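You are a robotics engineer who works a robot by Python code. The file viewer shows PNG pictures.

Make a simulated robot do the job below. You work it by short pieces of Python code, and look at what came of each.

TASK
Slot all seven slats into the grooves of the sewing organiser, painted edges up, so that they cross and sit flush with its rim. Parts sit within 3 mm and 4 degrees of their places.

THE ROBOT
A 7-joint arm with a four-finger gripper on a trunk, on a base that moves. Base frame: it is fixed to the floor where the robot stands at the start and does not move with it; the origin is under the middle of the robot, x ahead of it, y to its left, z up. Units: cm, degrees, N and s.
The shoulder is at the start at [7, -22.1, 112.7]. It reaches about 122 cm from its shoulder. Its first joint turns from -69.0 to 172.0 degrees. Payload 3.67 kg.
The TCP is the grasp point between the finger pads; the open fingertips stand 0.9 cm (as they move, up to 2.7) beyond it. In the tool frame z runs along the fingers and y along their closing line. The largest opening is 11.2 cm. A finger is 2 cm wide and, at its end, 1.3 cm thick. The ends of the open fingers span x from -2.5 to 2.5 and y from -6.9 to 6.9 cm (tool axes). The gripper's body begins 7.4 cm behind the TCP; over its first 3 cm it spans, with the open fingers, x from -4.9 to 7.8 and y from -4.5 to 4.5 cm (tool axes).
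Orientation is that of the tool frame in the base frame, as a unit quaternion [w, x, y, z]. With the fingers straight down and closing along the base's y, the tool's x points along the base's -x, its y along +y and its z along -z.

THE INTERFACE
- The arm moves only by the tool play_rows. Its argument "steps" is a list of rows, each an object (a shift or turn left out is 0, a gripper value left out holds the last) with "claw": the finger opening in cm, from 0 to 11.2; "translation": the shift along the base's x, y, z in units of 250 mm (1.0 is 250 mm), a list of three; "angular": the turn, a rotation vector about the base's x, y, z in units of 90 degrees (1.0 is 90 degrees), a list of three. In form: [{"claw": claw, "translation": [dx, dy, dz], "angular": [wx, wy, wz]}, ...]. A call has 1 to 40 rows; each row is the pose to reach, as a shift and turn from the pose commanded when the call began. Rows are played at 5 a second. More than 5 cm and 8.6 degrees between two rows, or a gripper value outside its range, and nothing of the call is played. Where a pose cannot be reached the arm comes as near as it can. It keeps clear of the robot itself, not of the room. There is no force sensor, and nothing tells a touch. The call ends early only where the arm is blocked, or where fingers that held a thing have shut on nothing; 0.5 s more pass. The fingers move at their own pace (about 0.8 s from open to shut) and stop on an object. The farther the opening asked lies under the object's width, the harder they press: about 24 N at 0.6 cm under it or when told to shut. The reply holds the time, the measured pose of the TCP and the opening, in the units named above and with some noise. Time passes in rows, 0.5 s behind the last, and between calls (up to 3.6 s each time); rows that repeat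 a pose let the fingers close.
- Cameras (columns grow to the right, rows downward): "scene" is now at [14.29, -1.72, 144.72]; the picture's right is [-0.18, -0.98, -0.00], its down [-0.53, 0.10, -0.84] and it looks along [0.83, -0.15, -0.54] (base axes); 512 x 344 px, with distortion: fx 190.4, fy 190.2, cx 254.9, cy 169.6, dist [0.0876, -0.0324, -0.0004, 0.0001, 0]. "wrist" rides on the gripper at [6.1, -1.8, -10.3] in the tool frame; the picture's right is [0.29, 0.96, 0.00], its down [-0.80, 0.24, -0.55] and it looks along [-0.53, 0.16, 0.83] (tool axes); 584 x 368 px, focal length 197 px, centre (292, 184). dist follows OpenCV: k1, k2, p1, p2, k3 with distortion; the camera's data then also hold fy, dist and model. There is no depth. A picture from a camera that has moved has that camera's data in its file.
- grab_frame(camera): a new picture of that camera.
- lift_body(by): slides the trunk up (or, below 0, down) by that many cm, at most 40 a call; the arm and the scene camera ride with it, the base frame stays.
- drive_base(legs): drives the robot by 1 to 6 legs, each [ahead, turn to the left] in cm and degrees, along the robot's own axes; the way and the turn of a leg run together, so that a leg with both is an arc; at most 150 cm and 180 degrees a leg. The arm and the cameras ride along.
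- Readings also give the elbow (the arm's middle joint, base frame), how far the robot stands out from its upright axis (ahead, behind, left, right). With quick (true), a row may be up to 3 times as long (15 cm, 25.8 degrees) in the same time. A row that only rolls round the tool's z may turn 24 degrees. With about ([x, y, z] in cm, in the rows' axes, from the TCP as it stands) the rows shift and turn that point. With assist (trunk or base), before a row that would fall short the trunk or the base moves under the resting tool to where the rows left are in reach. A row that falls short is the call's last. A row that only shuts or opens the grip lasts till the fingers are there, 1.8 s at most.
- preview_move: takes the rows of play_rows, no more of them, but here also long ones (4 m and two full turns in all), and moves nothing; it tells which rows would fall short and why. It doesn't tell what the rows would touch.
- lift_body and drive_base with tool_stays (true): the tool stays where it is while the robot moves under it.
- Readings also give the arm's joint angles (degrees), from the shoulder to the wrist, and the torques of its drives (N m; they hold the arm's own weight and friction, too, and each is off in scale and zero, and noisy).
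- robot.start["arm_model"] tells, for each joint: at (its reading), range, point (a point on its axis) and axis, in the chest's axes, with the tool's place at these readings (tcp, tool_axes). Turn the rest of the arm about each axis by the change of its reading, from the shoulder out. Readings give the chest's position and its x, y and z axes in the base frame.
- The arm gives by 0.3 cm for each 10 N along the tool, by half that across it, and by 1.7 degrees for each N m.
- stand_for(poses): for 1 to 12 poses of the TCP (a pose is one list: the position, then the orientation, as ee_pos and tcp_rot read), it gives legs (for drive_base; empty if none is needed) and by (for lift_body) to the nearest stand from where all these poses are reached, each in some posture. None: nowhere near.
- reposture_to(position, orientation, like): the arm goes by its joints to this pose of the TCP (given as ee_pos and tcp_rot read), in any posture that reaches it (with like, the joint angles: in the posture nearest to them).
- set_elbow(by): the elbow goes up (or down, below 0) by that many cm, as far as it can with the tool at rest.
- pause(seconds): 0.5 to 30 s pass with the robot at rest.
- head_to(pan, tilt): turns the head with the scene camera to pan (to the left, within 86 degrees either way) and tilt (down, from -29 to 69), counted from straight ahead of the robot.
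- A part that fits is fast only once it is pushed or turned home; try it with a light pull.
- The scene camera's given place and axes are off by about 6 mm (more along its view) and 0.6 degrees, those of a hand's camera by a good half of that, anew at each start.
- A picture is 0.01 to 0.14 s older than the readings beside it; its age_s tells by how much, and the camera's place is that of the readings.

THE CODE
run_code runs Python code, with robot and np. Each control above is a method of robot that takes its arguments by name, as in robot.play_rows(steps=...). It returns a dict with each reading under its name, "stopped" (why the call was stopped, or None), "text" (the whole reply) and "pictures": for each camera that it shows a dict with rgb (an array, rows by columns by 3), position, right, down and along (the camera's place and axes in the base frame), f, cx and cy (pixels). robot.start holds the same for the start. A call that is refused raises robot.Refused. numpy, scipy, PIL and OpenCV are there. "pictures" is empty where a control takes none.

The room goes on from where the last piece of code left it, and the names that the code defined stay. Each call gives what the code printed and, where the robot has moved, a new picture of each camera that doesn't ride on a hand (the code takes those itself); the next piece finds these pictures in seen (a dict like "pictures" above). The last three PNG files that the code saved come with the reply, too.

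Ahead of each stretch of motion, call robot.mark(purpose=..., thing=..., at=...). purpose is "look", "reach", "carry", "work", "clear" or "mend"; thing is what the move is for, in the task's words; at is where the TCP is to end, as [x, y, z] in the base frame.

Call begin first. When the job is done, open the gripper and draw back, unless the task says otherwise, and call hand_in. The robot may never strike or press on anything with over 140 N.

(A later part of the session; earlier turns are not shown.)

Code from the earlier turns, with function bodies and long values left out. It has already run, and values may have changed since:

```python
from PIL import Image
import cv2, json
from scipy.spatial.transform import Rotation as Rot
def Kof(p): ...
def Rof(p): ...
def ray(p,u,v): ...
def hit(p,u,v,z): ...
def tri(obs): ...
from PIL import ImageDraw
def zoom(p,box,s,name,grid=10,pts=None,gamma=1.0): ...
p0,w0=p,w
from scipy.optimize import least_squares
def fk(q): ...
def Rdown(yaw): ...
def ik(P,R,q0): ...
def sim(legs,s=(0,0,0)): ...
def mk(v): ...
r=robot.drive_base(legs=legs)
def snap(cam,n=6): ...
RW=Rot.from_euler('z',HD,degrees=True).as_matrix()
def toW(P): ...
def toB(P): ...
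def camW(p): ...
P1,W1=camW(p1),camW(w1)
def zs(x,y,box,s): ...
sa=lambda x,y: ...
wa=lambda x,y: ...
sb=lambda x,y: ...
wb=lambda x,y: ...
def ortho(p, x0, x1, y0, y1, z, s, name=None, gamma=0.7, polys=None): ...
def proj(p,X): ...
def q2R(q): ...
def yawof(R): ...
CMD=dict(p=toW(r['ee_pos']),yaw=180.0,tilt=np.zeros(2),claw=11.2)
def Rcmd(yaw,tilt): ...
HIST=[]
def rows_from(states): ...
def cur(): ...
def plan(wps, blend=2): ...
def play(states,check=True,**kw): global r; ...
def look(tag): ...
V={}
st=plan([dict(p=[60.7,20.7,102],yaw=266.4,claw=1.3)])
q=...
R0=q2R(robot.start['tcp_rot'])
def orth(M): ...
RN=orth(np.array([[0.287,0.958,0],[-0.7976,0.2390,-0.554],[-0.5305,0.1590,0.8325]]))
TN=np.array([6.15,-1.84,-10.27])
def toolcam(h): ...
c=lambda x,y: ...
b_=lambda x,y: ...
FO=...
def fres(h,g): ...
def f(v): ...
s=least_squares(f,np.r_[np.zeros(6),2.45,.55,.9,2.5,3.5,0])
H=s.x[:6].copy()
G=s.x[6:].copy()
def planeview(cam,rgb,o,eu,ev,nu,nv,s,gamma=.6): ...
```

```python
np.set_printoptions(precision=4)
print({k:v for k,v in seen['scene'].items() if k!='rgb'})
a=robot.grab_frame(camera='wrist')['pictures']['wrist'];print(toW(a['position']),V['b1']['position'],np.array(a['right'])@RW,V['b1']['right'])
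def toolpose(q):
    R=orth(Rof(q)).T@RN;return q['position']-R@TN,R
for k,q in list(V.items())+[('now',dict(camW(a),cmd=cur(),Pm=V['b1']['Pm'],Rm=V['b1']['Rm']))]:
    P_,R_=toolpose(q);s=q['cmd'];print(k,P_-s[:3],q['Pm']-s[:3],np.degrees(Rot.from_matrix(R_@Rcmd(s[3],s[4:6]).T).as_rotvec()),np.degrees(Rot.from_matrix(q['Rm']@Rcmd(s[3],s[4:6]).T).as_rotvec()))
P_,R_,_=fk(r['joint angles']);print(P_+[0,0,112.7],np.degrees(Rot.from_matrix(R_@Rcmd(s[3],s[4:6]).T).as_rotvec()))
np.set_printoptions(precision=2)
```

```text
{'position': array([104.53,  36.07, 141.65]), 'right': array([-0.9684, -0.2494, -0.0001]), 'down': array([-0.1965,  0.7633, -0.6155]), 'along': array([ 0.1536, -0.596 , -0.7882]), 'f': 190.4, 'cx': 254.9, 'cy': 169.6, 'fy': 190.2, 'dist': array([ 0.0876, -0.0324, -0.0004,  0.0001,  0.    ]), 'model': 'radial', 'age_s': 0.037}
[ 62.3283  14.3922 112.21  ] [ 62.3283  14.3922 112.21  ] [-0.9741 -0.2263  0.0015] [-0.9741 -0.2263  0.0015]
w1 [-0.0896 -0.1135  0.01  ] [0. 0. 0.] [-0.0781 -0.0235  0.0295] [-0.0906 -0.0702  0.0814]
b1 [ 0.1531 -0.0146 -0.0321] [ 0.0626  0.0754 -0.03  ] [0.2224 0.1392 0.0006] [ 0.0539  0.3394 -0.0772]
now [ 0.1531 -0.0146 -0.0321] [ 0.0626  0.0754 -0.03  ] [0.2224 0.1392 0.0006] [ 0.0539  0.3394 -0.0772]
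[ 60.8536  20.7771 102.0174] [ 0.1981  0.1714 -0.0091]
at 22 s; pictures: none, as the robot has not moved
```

```python
from scipy.ndimage import map_coordinates, gaussian_filter1d
def viewcam(q,h,dv=np.zeros(6)):
    if '_tp' not in q: q['_tp']=toolpose(q)
    P_,R_=q['_tp'];P_=P_+dv[:3];R_=Rot.from_rotvec(np.radians(dv[3:])).as_matrix()@R_;tc=toolcam(h)
    return dict(position=P_+R_@tc['position'],right=R_@tc['right'],down=R_@tc['down'],along=R_@tc['along'],f=196.8,cx=291.5,cy=183.5,rgb=q['rgb'],P=P_,R=R_)
def gmask(g):
    m=np.zeros((368,584),np.uint8);tc=toolcam(H)
    cv2.fillPoly(m,[np.array([(0,345),(60,288),(108,256),(135,228),(175,218),(205,228),(218,250),(380,276),(408,263),(440,278),(465,312),(515,368),(0,368)],np.int32)],1)
    zt=np.interp(g,[0,3,7,11.2],[2.7,2.7,2.3,0.9])
    for sd in(-1,1):
        y=g/2
        for pts in([(x,sd*yy,z) for x in(-2.6,2.6) for yy in(y,y+1.45) for z in(zt+.1,zt-4.8)],
                   [(x,sd*yy,z) for x in(-2.75,2.75) for yy in(y+.5,y+2.2) for z in(zt-4.2,zt-5.6)]+[(x,sd*yy,-7) for x in(-2.7,2.7) for yy in(1.9,4.1)]):
            cv2.fillConvexPoly(m,cv2.convexHull(proj(tc,pts).round().astype(np.int32)),1)
    return cv2.dilate(m,np.ones((7,7),np.uint8))
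def findedge(img,uv,t,n,rng,half,mincon):
    ss=np.arange(-rng-2.5,rng+2.51,.125);tt=np.linspace(-half,half,5)
    pts=uv+ss[:,None,None]*n+tt[None,:,None]*t
    pr=np.stack([map_coordinates(img[...,c_],[pts[...,1],pts[...,0]],order=1,mode='nearest').mean(1) for c_ in range(3)],-1)
    g=np.linalg.norm(gaussian_filter1d(pr,4,axis=0,order=1),axis=1)*8
    pk=[i for i in range(1,len(ss)-1) if g[i]>=g[i-1] and g[i]>g[i+1] and abs(ss[i])<=rng and g[i]>mincon]
    if not pk: return None
    i=max(pk,key=lambda i:g[i]*np.exp(-.5*(ss[i]/rng)**2))
    s0=ss[i]+.125*.5*(g[i-1]-g[i+1])/(g[i-1]-2*g[i]+g[i+1])
    a,b=pr[max(i-12,0)].sum(),pr[min(i+12,len(ss)-1)].sum()
    return s0,g[i],(a-b)/(a+b)
NAMES=['white','yellow','purple','green','blue','black','red']
PAR={};SIG={};PRI={}
def addp(k,v,s): PAR[k]=float(v);PRI[k]=float(v);SIG[k]=s
for i in range(6): addp('h%d'%i,H[i],[.1,.06,.12,.3,.3,.2][i])
addp('zt',87.3,2);addp('LL',26.8,2);addp('LS',19.6,2);addp('th',.6,.2);addp('nw',.75,.3);addp('bias',0,.5)
for k,v in dict(S1=8.9,S2=4.2,S3=-1.15,S4=-7.2,La=3.8,Lb=-1.3,Lc=-5.75).items(): addp(k,v,.3)
addp('rx',58.9,2);addp('ry',20.9,2);addp('ryaw',-3.6,2);addp('pitch',2.7,.3)
for n_ in NAMES: addp(n_+'x',0,.04);addp(n_+'y',0,.2);addp(n_+'a',0,.2)
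TOPN=dict(white=[('S4',-1),('S3',-1)],yellow=[('S2',1),('S3',1),('S4',1)],purple=[('S4',1)],green=[('La',1)],blue=[('La',1),('Lb',1),('Lc',1)],black=[],red=[('La',-1),('Lb',-1)])
def slen(P,n_): return P['LL'] if n_ in NAMES[:3] else P['LS']
def rackpose(P,n_):
    a=np.radians(P['ryaw']);ex=np.array([np.cos(a),np.sin(a),0]);ey=np.array([-np.sin(a),np.cos(a),0])
    c_=np.array([P['rx'],P['ry'],P['zt']])+ex*((NAMES.index(n_)-3)*P['pitch']+P[n_+'x'])+ey*P[n_+'y']
    a+=np.radians(P[n_+'a']);return c_,np.array([np.cos(a),np.sin(a),0]),np.array([-np.sin(a),np.cos(a),0])
def slatedges(P,n_,pose):
    c_,ex,ey=pose;L=slen(P,n_)/2;t=P['th']/2;E={}
    ns=sorted(P[k]*s_ for k,s_ in TOPN[n_]);b=[-L]+[v+d*P['nw']/2 for v in ns for d in(-1,1)]+[L]
    for j in range(0,len(b),2):
        for sd in(-1,1):
            E[(n_,'s',j,sd)]=(c_+ey*b[j]+ex*t*sd,c_+ey*b[j+1]+ex*t*sd,ex*sd)
            yy=b[j+(sd>0)];E[(n_,'e',j,sd)]=(c_+ey*yy-ex*t,c_+ey*yy+ex*t,ey*sd)
    return E
def hof(P): return np.array([P['h%d'%i] for i in range(6)])
def camof(P,k): return viewcam(V[k],hof(P),np.array([P[k+'_%d'%i] for i in range(6)]))
def edges(P,k,cam):
    E={}
    for n_ in V[k].get('rack',[]): E.update(slatedges(P,n_,rackpose(P,n_)))
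    return E
def usable(k,key,X,out,cam):
    d=cam['position']-X
    return d@out<0.02*d[2]      # only edges whose side face is turned away
def reg(k,**kw):
    V[k].update(kw);V[k]['mask']=gmask(V[k]['grip'])
    for i in range(6): addp(k+'_%d'%i,0,.04 if i<3 else .04)
OBS={}
def measure(k,rng=2.,mincon=8):
    q=V[k];cam=camof(PAR,k);out=[]
    for key,(A,B,o) in edges(PAR,k,cam).items():
        if min((A-cam['position'])@cam['along'],(B-cam['position'])@cam['along'])<1: 
            if max((A-cam['position'])@cam['along'],(B-cam['position'])@cam['along'])<3: continue
        ls=np.linspace(0,1,201);X=A+ls[:,None]*(B-A);ok=(X-cam['position'])@cam['along']>1.5
        ls=ls[ok];uv=proj(cam,X[ok])
        if len(ls)<3: continue
        sl=np.linalg.norm(uv-uv[0],axis=1);Lp=sl[-1]
        if Lp<2.2: continue
        t=(uv[-1]-uv[0])/Lp;n=np.array([-t[1],t[0]])
        for sp in(np.linspace(3.5,Lp-3.5,int((Lp-7)/6)+2) if Lp>11 else [Lp/2]):
            l=np.interp(sp,sl,ls);Xs=A+l*(B-A);u=uv[0]+t*sp
            if not(4<u[0]<579 and 4<u[1]<363) or q['mask'][int(u[1]+.5),int(u[0]+.5)] or not usable(k,key,Xs,o,cam): continue
            e=findedge(q['rgb'],u,t,n,rng,min(2,Lp*.18),mincon)
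            if e: out.append((key,l,u+e[0]*n,n,e[2]))
    OBS[k]=out
def vres(P,k):
    cam=camof(P,k);E=edges(P,k,cam);O=OBS[k]
    if not O: return np.zeros(0)
    X=np.array([E[o[0]][0]*(1-o[1])+E[o[0]][1]*o[1] for o in O])
    return ((proj(cam,X)-np.array([o[2] for o in O]))*np.array([o[3] for o in O])).sum(1)+P['bias']*np.array([o[4] for o in O])
SD={}
def solve(views,free=None,it=4,sig=.3):
    free=list(PAR) if free is None else list(free)
    for _ in range(it):
        A=np.diag([1/SIG[k]**2 for k in free]);g=np.array([(PAR[k]-PRI[k])/SIG[k]**2 for k in free])
        for k in views:
            r0=vres(PAR,k);J=np.zeros((len(r0),len(free)))
            for j,n_ in enumerate(free):
                if '_' in n_ and n_.rsplit('_',1)[0]!=k: continue
                P=dict(PAR);P[n_]+=1e-3;J[:,j]=(vres(P,k)-r0)/1e-3
            w_=1/(1+(r0/(1.5*sig))**2)/sig**2;A+=J.T@(J*w_[:,None]);g+=J.T@(w_*r0)
        d=-np.linalg.solve(A,g)
        for j,n_ in enumerate(free): PAR[n_]+=d[j]
    SD.update(zip(free,np.sqrt(np.diag(np.linalg.inv(A)))))
    print({k:(len(OBS[k]),round(float(np.median(np.abs(vres(PAR,k)))*1.48),2)) for k in views})
def show(keys): print(' '.join('%s=%.3f(%.3f)'%(k,PAR[k],SD.get(k,0)) for k in keys))
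def overlay(k,box,s,name,gamma=.7):
    cam=camof(PAR,k);a=(255*(np.clip(V[k]['rgb'],0,255)/255.)**gamma).astype(np.uint8)
    im=Image.fromarray(a).crop(box);im=im.resize((im.width*s,im.height*s),Image.BICUBIC);d=ImageDraw.Draw(im)
    T=lambda u:((u[0]-box[0]+.5)*s,(u[1]-box[1]+.5)*s)
    for key,(A,B,o) in edges(PAR,k,cam).items():
        X=A+np.linspace(0,1,21)[:,None]*(B-A);X=X[(X-cam['position'])@cam['along']>1.5]
        if len(X)>1: d.line([T(u) for u in proj(cam,X[[0,-1]])],fill=(255,0,255))
    for o in OBS.get(k,[]): x,y=T(o[2]);d.ellipse([x-1.5,y-1.5,x+1.5,y+1.5],fill=(0,255,255))
    im.save(name)
reg('w1',rack=NAMES[:]);reg('b1',rack=NAMES[:])
# first guess from hand-picked points
pts=[('green',-1,wa(268,535),(334,28)),('green',1,wa(957,787),b_(436,597)),('blue',-1,wa(241,630),(309.5,17.5)),('white',-1,wa(220,135),(426,15.5)),('yellow',-1,wa(188,258),(402,3.5))]
for n_,sd,a,b in pts: print(n_,sd,tri([(camof(PAR,'w1'),*a),(camof(PAR,'b1'),*b)]))
```

```text
green -1 (array([58.14, 11.49, 86.01]), [array([-0.76, -0.09]), array([-0.33,  1.89])])
green 1 (array([59.45, 32.14, 85.83]), [array([-0., -0.]), array([-0.,  0.])])
blue -1 (array([60.87, 11.3 , 85.98]), [array([-0.91, -0.07]), array([-0.23,  2.46])])
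white -1 (array([49.51,  8.5 , 86.4 ]), [array([-1.06, -0.11]), array([-0.93,  2.45])])
yellow -1 (array([52.27,  8.23, 86.21]), [array([-1.18, -0.08]), array([-0.89,  2.98])])
at 22 s; pictures: none, as the robot has not moved
```

```python
for k,v in dict(zt=86.1,LL=27.6,LS=20.4,rx=58.8,ry=21.8,pitch=2.8,S1=9.2,S2=4.35,S3=-1.2,S4=-7.45,La=3.95,Lb=-1.38,Lc=-5.95).items(): PAR[k]=PRI[k]=v
for rng in(3,2.5,2,1.5):
    for k in('w1','b1'): measure(k,rng)
    solve(['w1','b1'],sig=rng/5)
show(PAR)
overlay('w1',(230,55,395,190),8,'a.png');overlay('b1',(220,0,440,195),6,'b.png')
```

```text
{'w1': (149, 0.11), 'b1': (148, 0.13)}
{'w1': (144, 0.14), 'b1': (154, 0.11)}
{'w1': (143, 0.09), 'b1': (154, 0.08)}
{'w1': (147, 0.08), 'b1': (152, 0.07)}
h0=-0.136(0.082) h1=0.276(0.054) h2=-0.023(0.120) h3=0.016(0.118) h4=-0.338(0.112) h5=-0.248(0.190) zt=87.407(0.200) LL=26.707(0.126) LS=19.655(0.097) th=0.635(0.035) nw=0.896(0.041) bias=0.370(0.082) S1=9.200(0.300) S2=4.205(0.068) S3=-1.193(0.027) S4=-7.229(0.043) La=3.784(0.041) Lb=-1.406(0.035) Lc=-5.827(0.047) rx=58.882(0.051) ry=21.618(0.093) ryaw=-3.956(0.215) pitch=2.694(0.015) whitex=-0.003(0.028) whitey=0.022(0.079) whitea=-0.031(0.097) yellowx=-0.000(0.023) yellowy=0.022(0.078) yellowa=-0.028(0.096) purplex=0.002(0.019) purpley=-0.033(0.081) purplea=0.041(0.097) greenx=0.005(0.019) greeny=0.004(0.079) greena=0.036(0.115) bluex=0.009(0.022) bluey=0.007(0.079) bluea=-0.015(0.119) blackx=-0.021(0.024) blacky=0.008(0.079) blacka=-0.009(0.117) redx=0.008(0.029) redy=-0.032(0.085) reda=0.009(0.115) w1_0=0.013(0.039) w1_1=0.007(0.039) w1_2=0.021(0.039) w1_3=-0.000(0.040) w1_4=-0.016(0.040) w1_5=-0.001(0.036) b1_0=-0.013(0.039) b1_1=-0.007(0.039) b1_2=-0.022(0.039) b1_3=-0.005(0.040) b1_4=-0.004(0.040) b1_5=0.001(0.036)
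at 22 s; pictures: a.png, b.png
```

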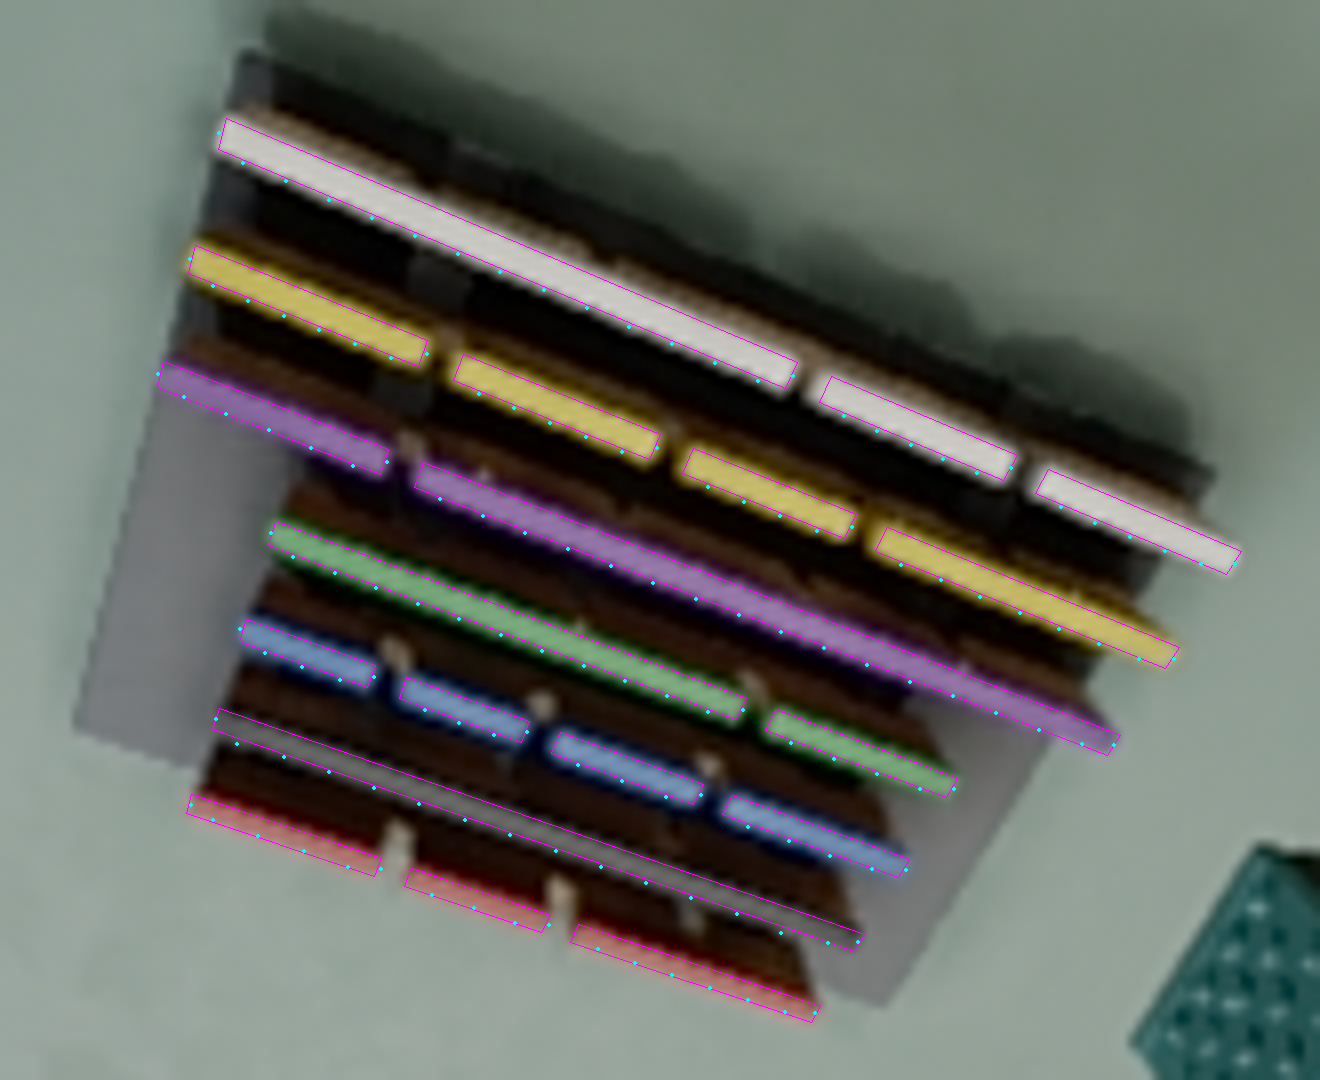

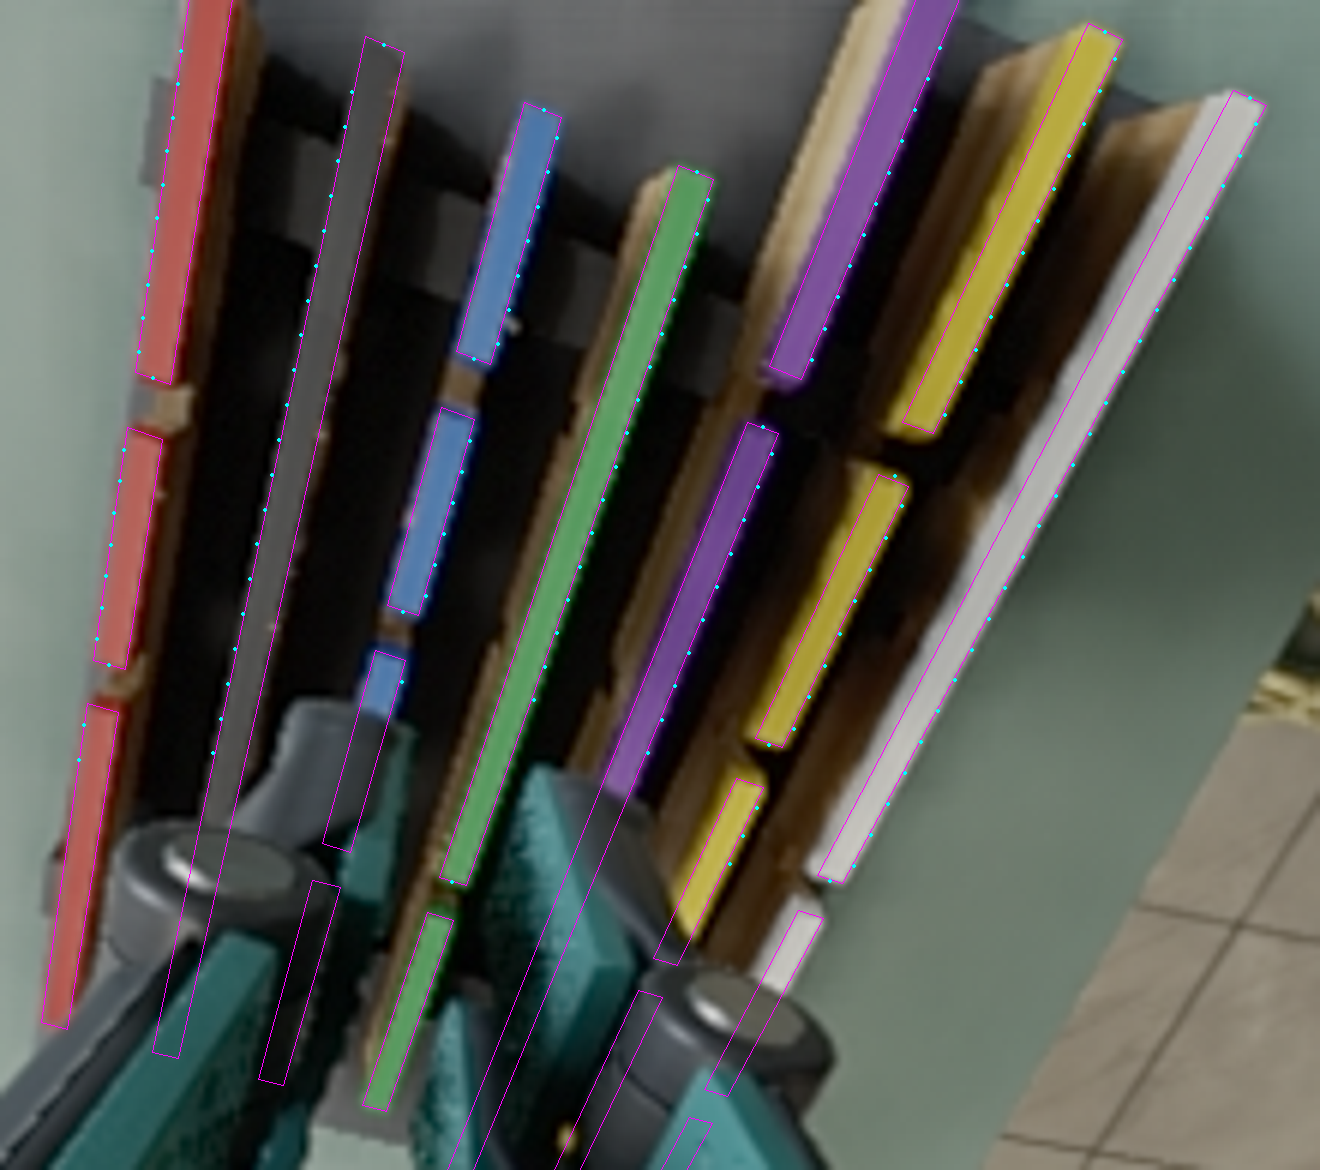

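```python
for i in range(6): PRI['h%d'%i]=0;SIG['h%d'%i]=.35
for i,v in enumerate(G): addp('g%d'%i,v,[.1,.1,.06,.2,.3,.1][i])
PRI['g2']=.87
for i in range(3): addp('dT%d'%i,0,.08)
_vres=vres
def vres(P,k):
    if k=='fing': return fres(hof(P)+np.r_[P['dT0'],P['dT1'],P['dT2'],0,0,0],[P['g%d'%i] for i in range(6)])*.15
    return _vres(P,k)
OBS['fing']=FO
solve(['w1','b1','fing'],sig=.25);show(['h0','h1','h2','h3','h4','h5','dT0','dT1','dT2','g3','zt','rx','ry','ryaw','pitch','LL','LS'])
c_,ex,ey=rackpose(PAR,'blue');gp=c_-2.2*ey;print(gp)
play(plan([dict(p=[gp[0]-.12,gp[1],92.0],yaw=270+PAR['ryaw'],v=3)]))
look('b2');reg('b2',rack=NAMES[:])
for rng in(4,2,1.5):
    measure('b2',rng);solve(['w1','b1','b2','fing'],sig=rng/6)
show(['h0','h1','h2','h3','h4','h5','dT0','dT1','dT2','g3','zt','rx','ry','ryaw','pitch','LL','LS','th','nw','bias']+['b2_%d'%i for i in range(6)])
def intool(k,n_):
    cam=camof(PAR,k);c_,ex,ey=rackpose(PAR,n_);dT=np.array([PAR['dT%d'%i] for i in range(3)])
    tip=cam['P']+cam['R']@(np.array([0,0,2.7])-dT)
    print('tips: across %.3f along %.3f above %.3f yaw err %.2f'%((tip-c_)@ex,(tip-c_)@ey,tip[2]-c_[2],(yawof(cam['R'])-np.degrees(np.arctan2(ey[1],ey[0]))+90)%180-90),'tool z',np.degrees(cam['R'][:2,2]),'pose-cmd',cam['P']-V[k]['cmd'][:3])
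    return (tip-c_)@ex
intool('b2','blue')
overlay('b2',(150,0,530,260),4,'a.png')
```

```text
{'w1': (147, 0.07), 'b1': (152, 0.06), 'fing': (22, 0.18)}
h0=-0.007(0.087) h1=0.346(0.081) h2=0.098(0.129) h3=0.144(0.126) h4=-0.437(0.115) h5=-0.048(0.215) dT0=0.032(0.066) dT1=-0.064(0.059) dT2=0.003(0.078) g3=2.712(0.091) zt=87.221(0.184) rx=58.878(0.054) ry=21.557(0.094) ryaw=-4.140(0.231) pitch=2.701(0.014) LL=26.744(0.118) LS=19.693(0.091)
[61.42 19.17 87.22]
rows 6 t 23.7 cmd [ 61.3   19.17  92.   265.86   0.     0.     1.3 ] 
  meas-cmd [ 0.07  0.05 -0.21] rot [ 0.09 -0.13 -0.11] grip 1.32 stopped None 
  q [130.5, -4.2, 48.0, 102.6, -46.2, -47.6, -12.9] tq [30.37, 15.19, 10.33, -8.2, -0.49, 0.12, -0.28] chest [101.33, 48.6, 112.73]
{'w1': (147, 0.12), 'b1': (152, 0.09), 'b2': (177, 0.09), 'fing': (22, 0.19)}
{'w1': (147, 0.08), 'b1': (152, 0.09), 'b2': (183, 0.07), 'fing': (22, 0.18)}
{'w1': (147, 0.08), 'b1': (152, 0.08), 'b2': (185, 0.06), 'fing': (22, 0.18)}
h0=0.030(0.065) h1=0.399(0.067) h2=0.071(0.128) h3=0.260(0.089) h4=-0.381(0.077) h5=0.001(0.212) dT0=0.001(0.059) dT1=-0.089(0.051) dT2=-0.000(0.078) g3=2.720(0.091) zt=87.304(0.142) rx=58.783(0.046) ry=21.497(0.089) ryaw=-4.152(0.227) pitch=2.694(0.010) LL=26.693(0.072) LS=19.667(0.060) th=0.625(0.023) nw=0.864(0.024) bias=0.359(0.052) b2_0=0.086(0.029) b2_1=-0.028(0.029) b2_2=0.006(0.035) b2_3=-0.009(0.037) b2_4=-0.056(0.037) b2_5=-0.014(0.032)
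tips: across -0.104 along -2.129 above 1.871 yaw err 0.03 tool z [0.15 0.1 ] pose-cmd [ 0.    0.01 -0.12]
at 24 s; pictures: scene, a.png
```

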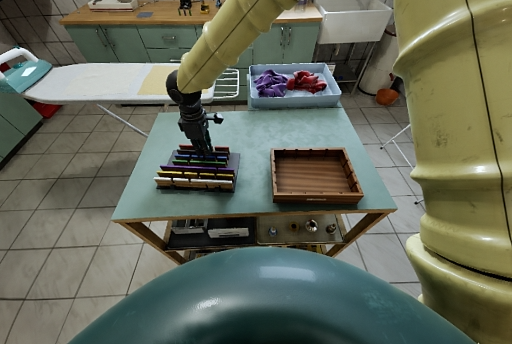

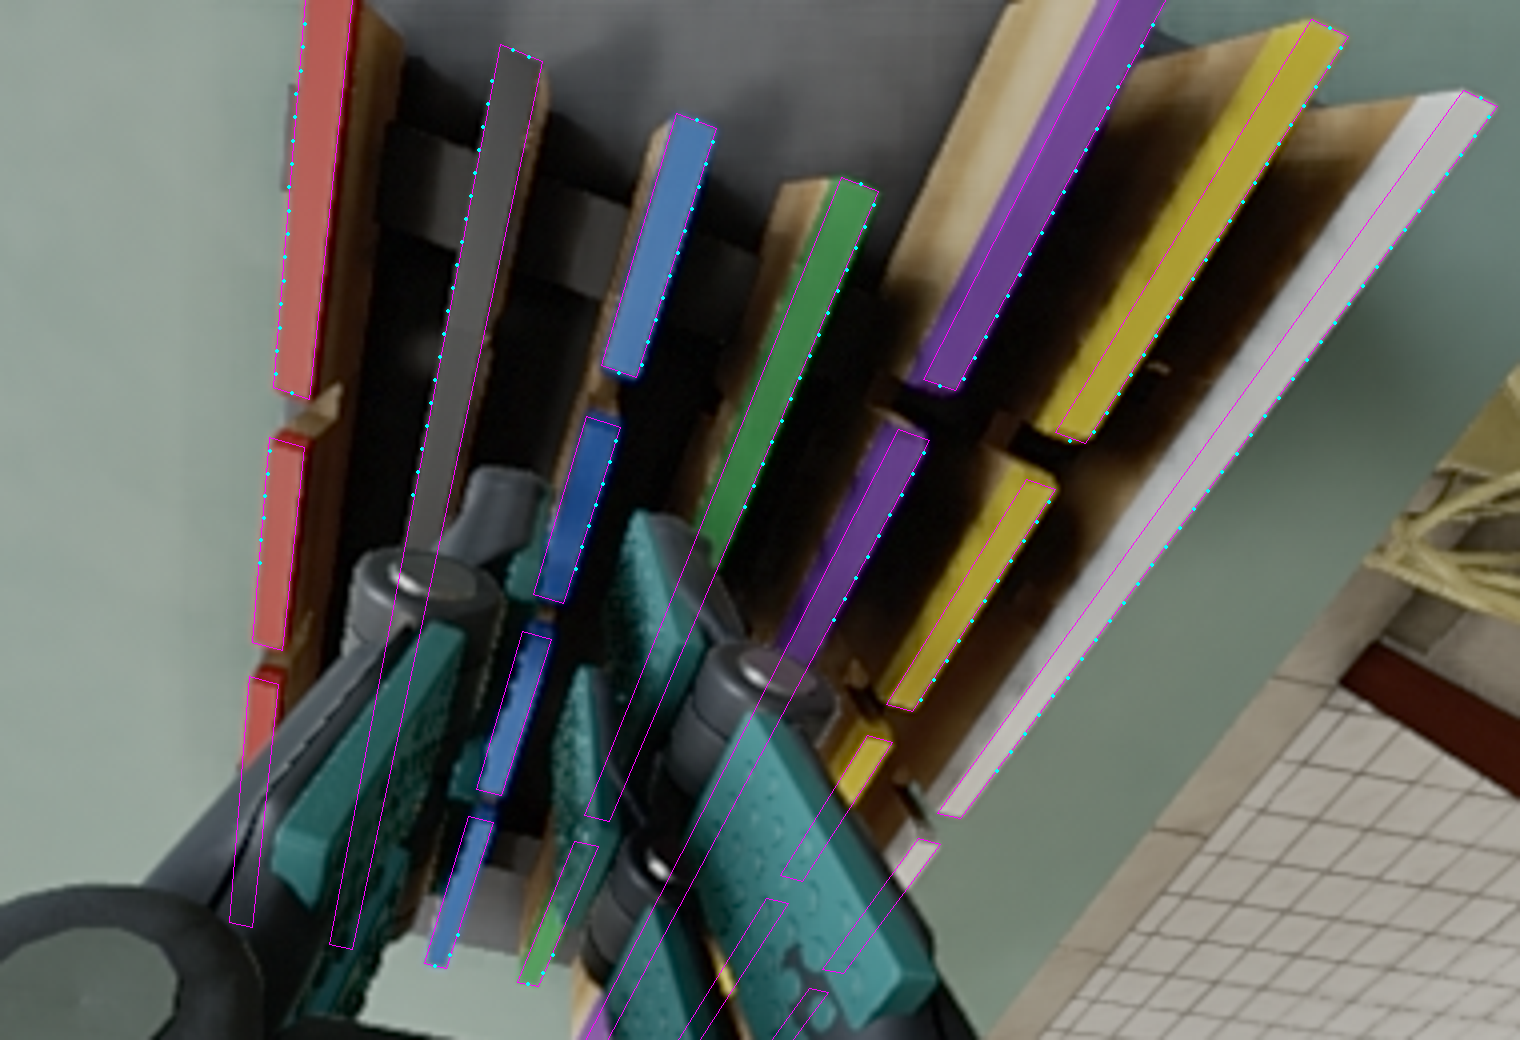

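```python
st=plan([dict(d=[0.08,0,-3.9],v=1.6)],blend=1)
last=st[-1].copy();last[6]=0
play(np.vstack([st,last]))
look('b3');reg('b3',rack=[n for n in NAMES if n!='blue'])
for rng in(4,2,1.5):
    measure('b3',rng);solve(['w1','b1','b2','b3','fing'],sig=rng/6)
show(['h0','h1','h2','h3','h4','h5','dT0','dT1','dT2','g3','zt','rx','ry','ryaw','pitch','LL','LS','th','nw','bias']+['b3_%d'%i for i in range(6)])
intool('b3','blue')
V['b3']['rack']=NAMES[:];overlay('b3',(150,0,530,280),4,'a.png');V['b3']['rack'].remove('blue')
```

```text
rows 5 t 25.3 cmd [ 61.38  19.17  88.1  265.86   0.     0.     0.  ] 
  meas-cmd [ 0.16 -0.09 -0.16] rot [ 0.09 -0.13  0.01] grip 0.59 stopped None 
  q [128.3, -6.1, 45.6, 102.4, -47.4, -44.3, -12.2] tq [30.51, 16.66, 10.59, -8.44, -0.46, 0.06, -0.26] chest [101.34, 48.6, 112.72]
{'w1': (147, 0.14), 'b1': (152, 0.1), 'b2': (185, 0.08), 'b3': (182, 0.08), 'fing': (22, 0.2)}
{'w1': (147, 0.1), 'b1': (152, 0.08), 'b2': (185, 0.07), 'b3': (182, 0.06), 'fing': (22, 0.19)}
{'w1': (147, 0.09), 'b1': (152, 0.08), 'b2': (185, 0.06), 'b3': (182, 0.05), 'fing': (22, 0.18)}
h0=-0.013(0.059) h1=0.397(0.061) h2=0.077(0.128) h3=0.227(0.073) h4=-0.294(0.061) h5=-0.005(0.211) dT0=0.018(0.057) dT1=-0.091(0.047) dT2=-0.000(0.078) g3=2.716(0.091) zt=87.292(0.135) rx=58.768(0.043) ry=21.534(0.087) ryaw=-4.136(0.225) pitch=2.692(0.010) LL=26.651(0.061) LS=19.645(0.050) th=0.630(0.022) nw=0.858(0.019) bias=0.337(0.046) b3_0=0.010(0.024) b3_1=-0.035(0.025) b3_2=0.014(0.029) b3_3=-0.039(0.035) b3_4=0.015(0.033) b3_5=-0.046(0.031)
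tips: across 0.069 along -2.155 above -2.053 yaw err 0.08 tool z [0.17 0.15] pose-cmd [ 0.08 -0.02 -0.16]
at 25 s; pictures: scene, a.png
```

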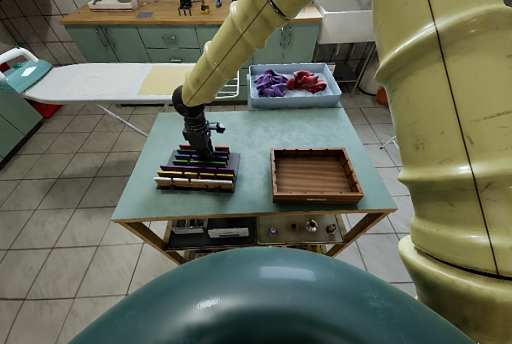

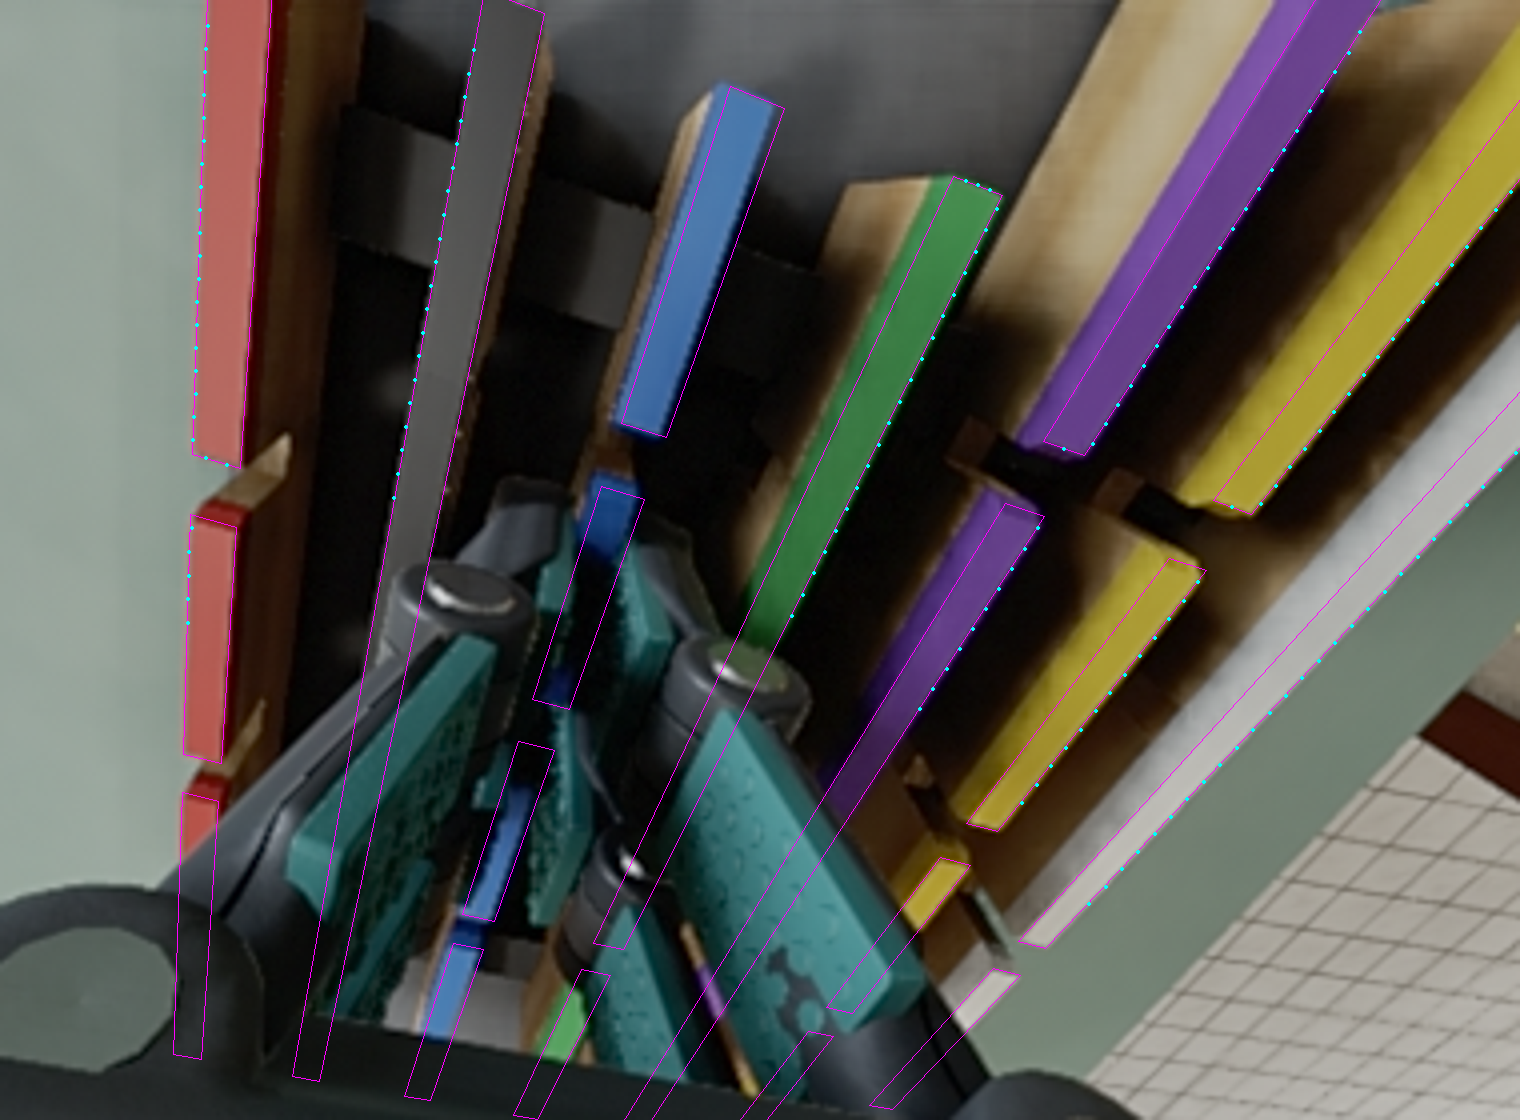

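```python
cam=camof(PAR,'w1')
for z in (87,87.5): print(hit(cam,*wb(137,569),z),hit(cam,*wb(1153,43),z))
A_,B_=hit(cam,*wb(137,569),87.3),hit(cam,*wb(1153,43),87.3)
addp('bx',(A_+B_)[0]/2,2);addp('by',(A_+B_)[1]/2,2);addp('byaw',-.8,2);addp('bz',87.3,1);addp('IL',26.0,.3);addp('IS',18.9,.3);addp('wt',1.15,.2);addp('gw',.9,.2);addp('gd',.45,.2)
PAR['S1']=PRI['S1']=8.85
def boxpose(P,k=None):
    a=np.radians(P['byaw']+P.get('%s_ba'%k,0));return np.array([P['bx']+P.get('%s_bx'%k,0),P['by']+P.get('%s_by'%k,0),P['bz']]),np.array([np.cos(a),np.sin(a),0]),np.array([-np.sin(a),np.cos(a),0])
def boxedges(P,k):
    c_,ex,ey=boxpose(P,k);E={};wt=P['wt']
    for nm,en,et,dn,dt,gs in(('x',ex,ey,P['IS']/2,P['IL']/2,['S4','S3','S2','S1']),('y',ey,ex,P['IL']/2,P['IS']/2,['Lc','Lb','La'])):
        for sd in(-1,1):
            n=en*sd;E[('box',nm,sd,'o')]=(c_+n*(dn+wt)-et*(dt+wt),c_+n*(dn+wt)+et*(dt+wt),n)
            b=[-dt]+[P[g]+d*P['gw']/2 for g in gs for d in(-1,1)]+[dt]
            for j in range(0,len(b),2): E[('box',nm,sd,'i',j)]=(c_+n*dn+et*b[j],c_+n*dn+et*b[j+1],-n)
            for j in range(1,len(b)-1):
                E[('box',nm,sd,'g',j)]=(c_+n*dn+et*b[j],c_+n*(dn+P['gd'])+et*b[j],et*(1 if j%2 else -1))
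                if j%2: E[('box',nm,sd,'b',j)]=(c_+n*(dn+P['gd'])+et*b[j],c_+n*(dn+P['gd'])+et*b[j+1],-n)
    return E
SLOT=dict(blue=('S1',-90),yellow=('Lc',0),red=('S2',90),white=('Lb',180),green=('S3',-90),purple=('La',0),black=('S4',-90))
def slotpose(P,n_,k=None):
    c_,ex,ey=boxpose(P,k);g,a=SLOT[n_];R=Rot.from_euler('z',a,degrees=True).as_matrix()
    return c_+(ey if g[0]=='S' else ex)*P[g],R@ex,R@ey
def heldpose(P,k,cam):
    n_,sg,tag=V[k]['held']   # sg: slat's ey along tool x
    R=cam['R']@Rot.from_rotvec(np.radians([0,P[tag+'p'],P[tag+'w']])).as_matrix()
    return cam['P']+cam['R']@np.array([0,P[tag+'y'],P[tag+'z']])+R[:,0]*P[tag+'x'],R[:,1]*sg,R[:,0]*sg
def edges(P,k,cam):
    E={}
    for n_ in V[k].get('rack',[]): E.update(slatedges(P,n_,rackpose(P,n_)))
    if V[k].get('box'): E.update(boxedges(P,k))
    if V[k].get('held'): E.update(slatedges(P,V[k]['held'][0],heldpose(P,k,cam)))
    return E
SH=4.7
def behind(X,cam,pose,L,m=.12):
    c_,ex,ey=pose;M=np.array([ex,ey,np.cross(ex,ey)]);o=M@(cam['position']-c_);d=M@(X-cam['position'])
    lo=np.array([-.3-m,-L/2-m,-SH-m]);hi=np.array([.3+m,L/2+m,m]);t1=(lo-o)/d;t2=(hi-o)/d
    a,b=np.minimum(t1,t2).max(),np.maximum(t1,t2).min();return a<b and a<1 and b>0
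def usable(k,key,X,out,cam):
    d=cam['position']-X;h=V[k].get('held')
    if h and key[0]!=h[0] and behind(X,cam,heldpose(PAR,k,cam),slen(PAR,h[0]),.2): return False
    if key[0]=='box':
        if any(behind(X,cam,slotpose(PAR,n_,k),slen(PAR,n_),.3) for n_ in V[k].get('placed',[])): return False
        if key[3]=='i' and key[1]=='x' and key[2]==1: return True   # the far wall's inner face is dark
    return d@out<0.02*d[2]
V['w1']['box']=True
BK=['bx','by','byaw','bz','IL','IS','wt','gw','gd']
for rng in(3,2.5,2,1.5):
    measure('w1',rng,4);solve(['w1'],free=BK,sig=rng/6)
show(BK);overlay('w1',(0,0,200,125),7,'a.png')
```

```text
[ 63.97 -33.13  87.  ] [45.2  -6.72 87.  ]
[ 63.74 -32.54  87.5 ] [45.2  -6.47 87.5 ]
{'w1': (193, 0.1)}
{'w1': (192, 0.09)}
{'w1': (192, 0.08)}
{'w1': (192, 0.08)}
bx=54.634(0.045) by=-19.673(0.159) byaw=-0.547(0.129) bz=87.343(0.184) IL=26.286(0.135) IS=19.173(0.105) wt=1.076(0.024) gw=0.801(0.073) gd=0.414(0.031)
at 25 s; pictures: a.png
```

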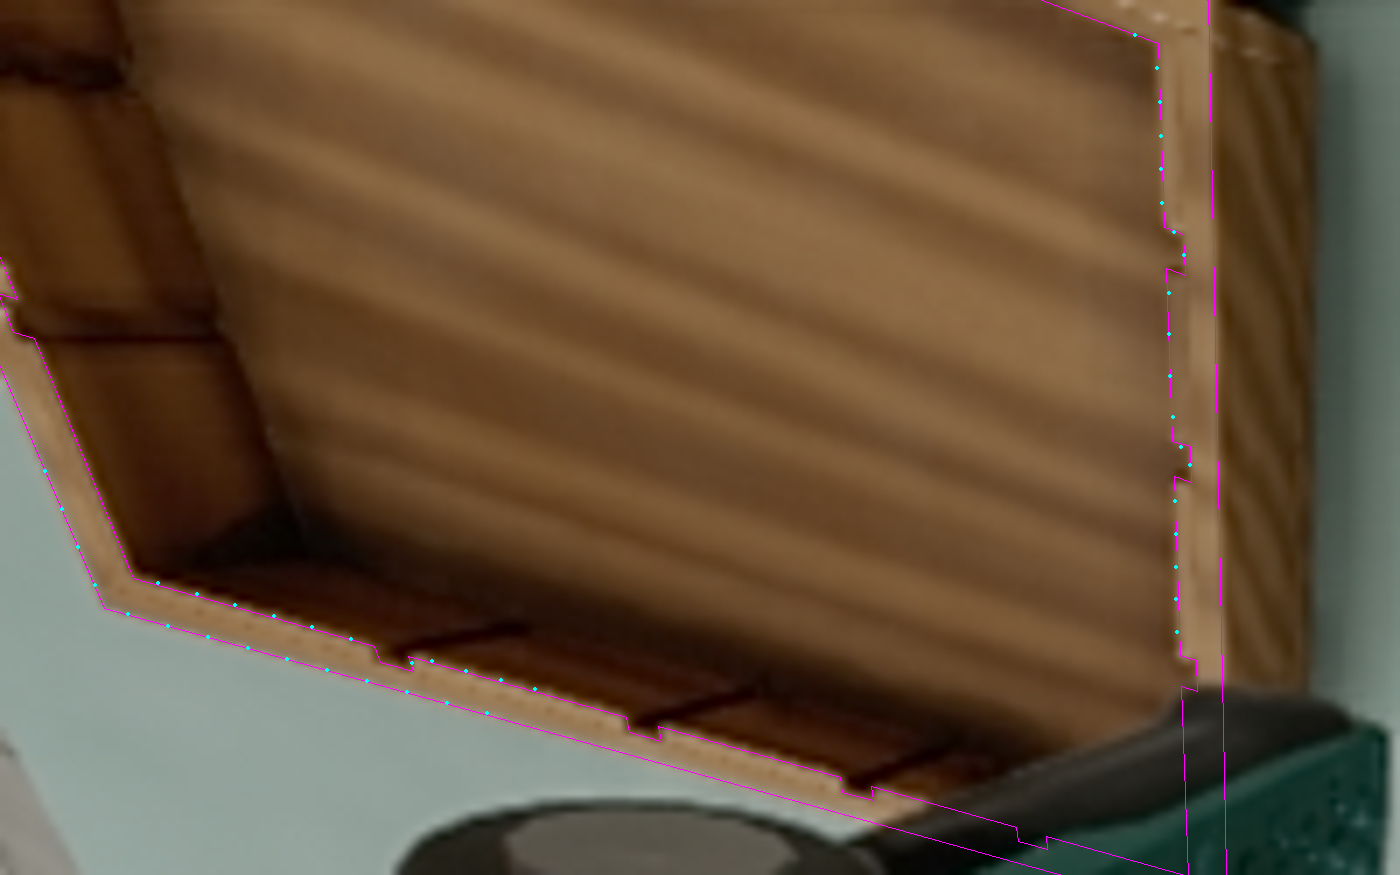

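```python
c_,ex,ey=slotpose(PAR,'blue');tp=c_-2.15*ey;print(tp)
robot.mark(purpose="carry",thing="blue slat",at=list(map(float,toB([tp[0],tp[1],88.2]))))
st=plan([dict(z=90.5,v=2),dict(z=97.5,v=3.5),dict(p=[tp[0],tp[1],100],yaw=180+PAR['byaw'])]);print(st[:6]);print(robot.preview_move(steps=rows_from(st))['text'])
play(st)
look('b4')
def newheld(tag,x,z=.66):
    addp(tag+'x',x,.3);addp(tag+'y',0.08,.3);addp(tag+'z',z,.2);addp(tag+'p',0,1);addp(tag+'w',0,1)
    return [tag+c for c in 'xyzpw']
HK=newheld('Hb',-2.15)
reg('b4',rack=[],box=True,held=('blue',-1,'Hb'))
overlay('b4',(0,0,584,300),3,'a.png')
```

```text
[ 52.57 -10.8   87.34]
[[ 61.38  19.17  88.61 265.86   0.     0.     0.  ]
 [ 61.38  19.17  90.28 265.86   0.     0.     0.  ]
 [ 61.38  19.17  93.16 265.86   0.     0.     0.  ]
 [ 61.26  18.76  96.09 264.66   0.     0.     0.  ]
 [ 60.76  17.06  97.59 259.76   0.     0.     0.  ]
 [ 59.96  14.33  97.9  251.91   0.     0.     0.  ]]
every row is in reach
rows 16 t 28.9 cmd [ 52.57 -10.8  100.   179.45   0.     0.     0.  ] 
  meas-cmd [ 1.5   4.71 -0.55] rot [ 0.18  0.14 13.31] grip 0.01 stopped stopped in row 14: the held thing left the tool; the commanded pose is now the measured one 
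  q [155.6, 7.2, 26.1, 128.0, -28.5, -36.0, 32.8] tq [22.67, 3.9, 4.32, -8.39, -0.39, 0.03, -0.38] chest [101.31, 48.57, 112.74]
t: 28.9
ee_pos: [108.93, -5.41, 99.45]
tcp_rot: [0.0, 0.521, 0.854, 0.002]
grip_width: 0.01
joint angles: [155.6, 7.2, 26.1, 128.0, -28.5, -36.0, 32.8]
joint torques: [22.67, 3.9, 4.32, -8.39, -0.39, 0.03, -0.38]
elbow: [83.13, 11.28, 158.7]
joints allow a turn about the tool's z of: [110.0, -240.0]
trunk travel left (down, up): [-57.6, 26.4]
robot x, y, heading: [101.23, 48.43, -75.4]
stands out: [61.2, 28.0, 30.0, 35.4]
chest position: [101.31, 48.57, 112.74]
chest axes: [[0.2496, -0.9683, -0.0003], [0.9683, 0.2496, -0.0001], [0.0002, -0.0003, 1.0]]
head pan, tilt: [0.0, 52.0]
stopped in row 14: the held thing left the tool; the commanded pose is now the measured one
at 29 s; pictures: scene, a.png
```

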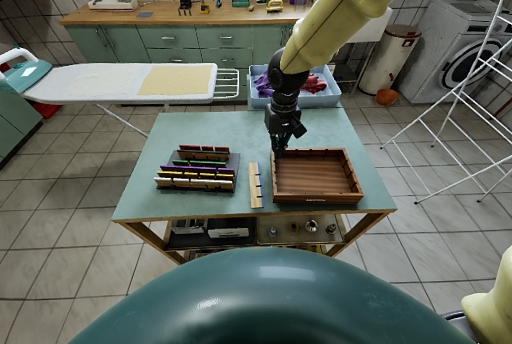

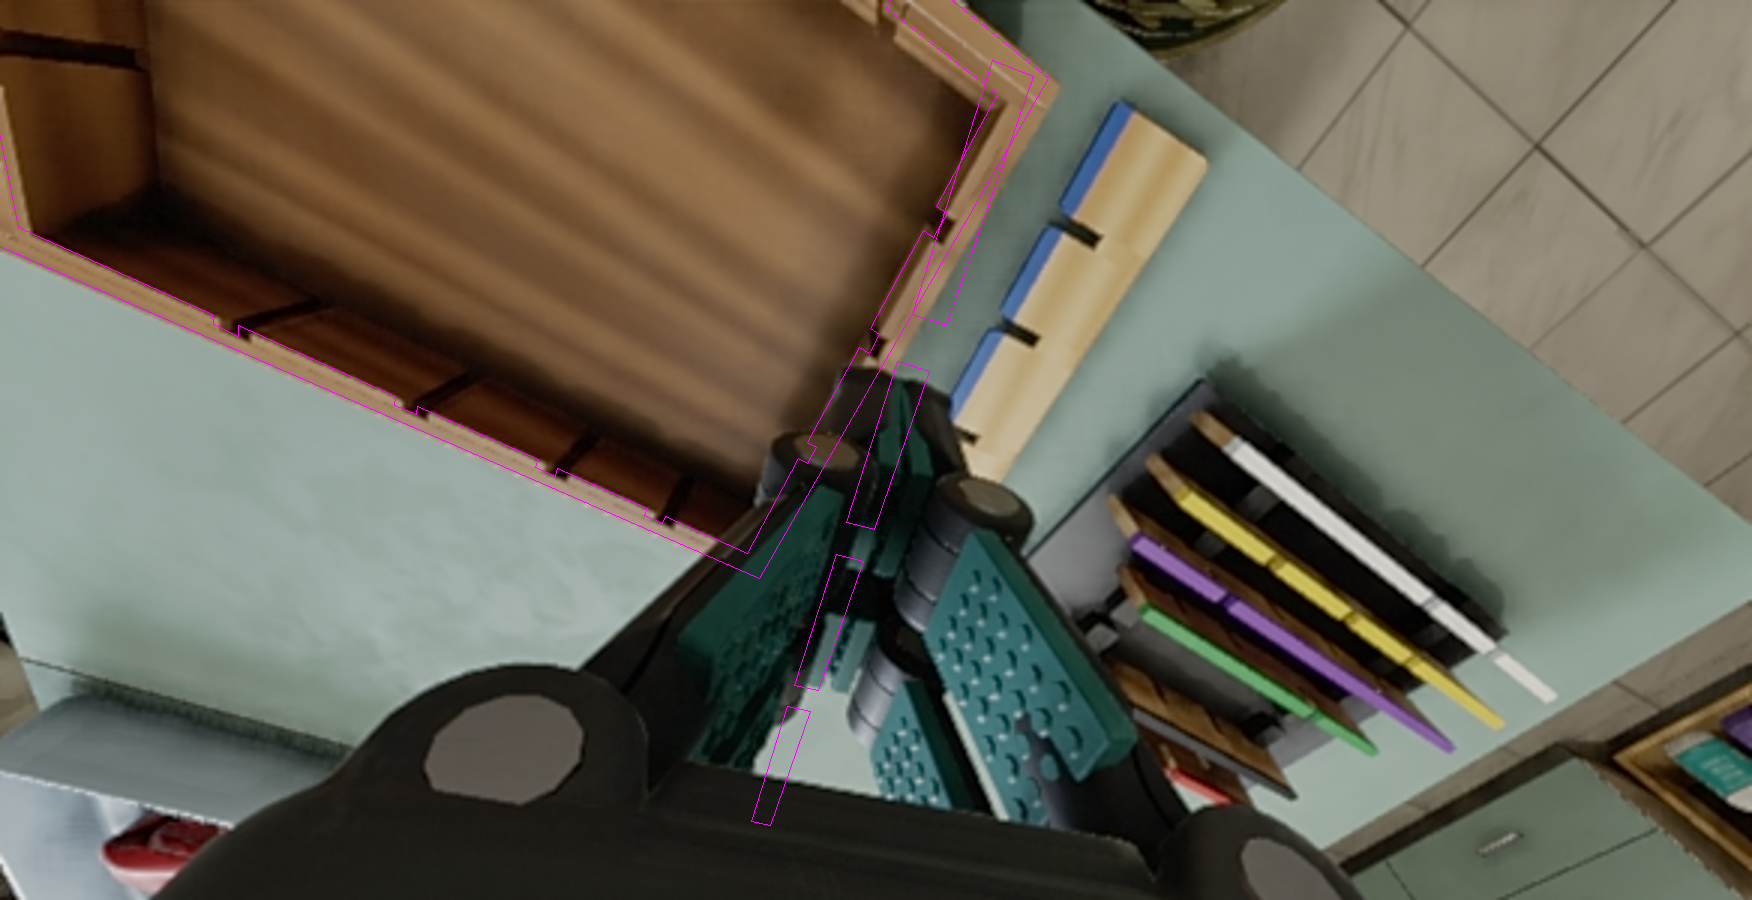

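```python
def resync(q):
    P_,R_=toolpose(q);yaw=yawof(R_);yaw+=360*round((CMD['yaw']-yaw)/360)
    e=np.degrees(Rot.from_matrix(R_@Rdown(yaw).T).as_rotvec());CMD.update(p=(P_+q['Pm'])/2,yaw=yaw,tilt=e[:2]);q['cmd']=cur();print('CMD',CMD,P_,q['Pm'])
resync(V['b4'])
V['b4']['held']=None;V['b4']['rack']=['white','yellow','purple','green']
ALL=['w1','b1','b2','b3','b4','fing']
for k in('IL','IS'): SIG[k]=1
measure('b4',5,4);solve(['b4'],free=['bx','by','byaw'],sig=1.5)
for rng in(3,2,1.5):
    measure('b4',rng,4);solve(ALL,sig=rng/6)
HKEY=['h0','h1','h2','h3','h4','h5']
show(HKEY+['dT0','dT1','dT2','g3','zt','rx','ry','ryaw','pitch','LL','LS','th','nw','bias']+BK+['S1','S2','S3','S4','La','Lb','Lc']+['b4_%d'%i for i in range(6)])
overlay('b4',(0,0,584,300),3,'a.png')
cam=camof(PAR,'b4');ortho(cam,36,68,-12,12,82.7,40,'b.png')
zoom(V['b4'],(300,20,440,170),8,'c.png',gamma=.8)
```

```text
CMD {'p': array([54.  , -6.08, 99.5 ]), 'yaw': np.float64(192.6722928889697), 'tilt': array([0.2 , 0.12]), 'claw': np.float64(0.0)} [53.94 -6.07 99.56] [54.07 -6.09 99.45]
{'b4': (194, 0.29)}
{'w1': (192, 0.09), 'b1': (152, 0.09), 'b2': (185, 0.08), 'b3': (182, 0.07), 'b4': (188, 0.13), 'fing': (22, 0.22)}
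{'w1': (192, 0.09), 'b1': (152, 0.08), 'b2': (185, 0.07), 'b3': (182, 0.07), 'b4': (190, 0.13), 'fing': (22, 0.2)}
{'w1': (192, 0.08), 'b1': (152, 0.08), 'b2': (185, 0.07), 'b3': (182, 0.06), 'b4': (187, 0.13), 'fing': (22, 0.2)}
h0=-0.028(0.051) h1=0.440(0.044) h2=0.081(0.126) h3=0.288(0.054) h4=-0.280(0.050) h5=-0.027(0.126) dT0=0.023(0.054) dT1=-0.121(0.042) dT2=0.001(0.078) g3=2.708(0.091) zt=87.313(0.131) rx=58.748(0.040) ry=21.536(0.086) ryaw=-4.107(0.146) pitch=2.686(0.009) LL=26.624(0.052) LS=19.633(0.042) th=0.642(0.012) nw=0.860(0.019) bias=0.385(0.040) bx=54.696(0.088) by=-19.939(0.072) byaw=-0.421(0.135) bz=87.135(0.142) IL=26.551(0.066) IS=19.413(0.058) wt=1.056(0.010) gw=0.862(0.055) gd=0.425(0.031) S1=8.850(0.300) S2=4.177(0.043) S3=-1.192(0.018) S4=-7.218(0.020) La=3.740(0.025) Lb=-1.413(0.025) Lc=-5.830(0.022) b4_0=-0.002(0.036) b4_1=-0.005(0.035) b4_2=-0.071(0.026) b4_3=0.030(0.034) b4_4=0.010(0.039) b4_5=-0.036(0.028)
at 29 s; pictures: a.png, b.png, c.png
```

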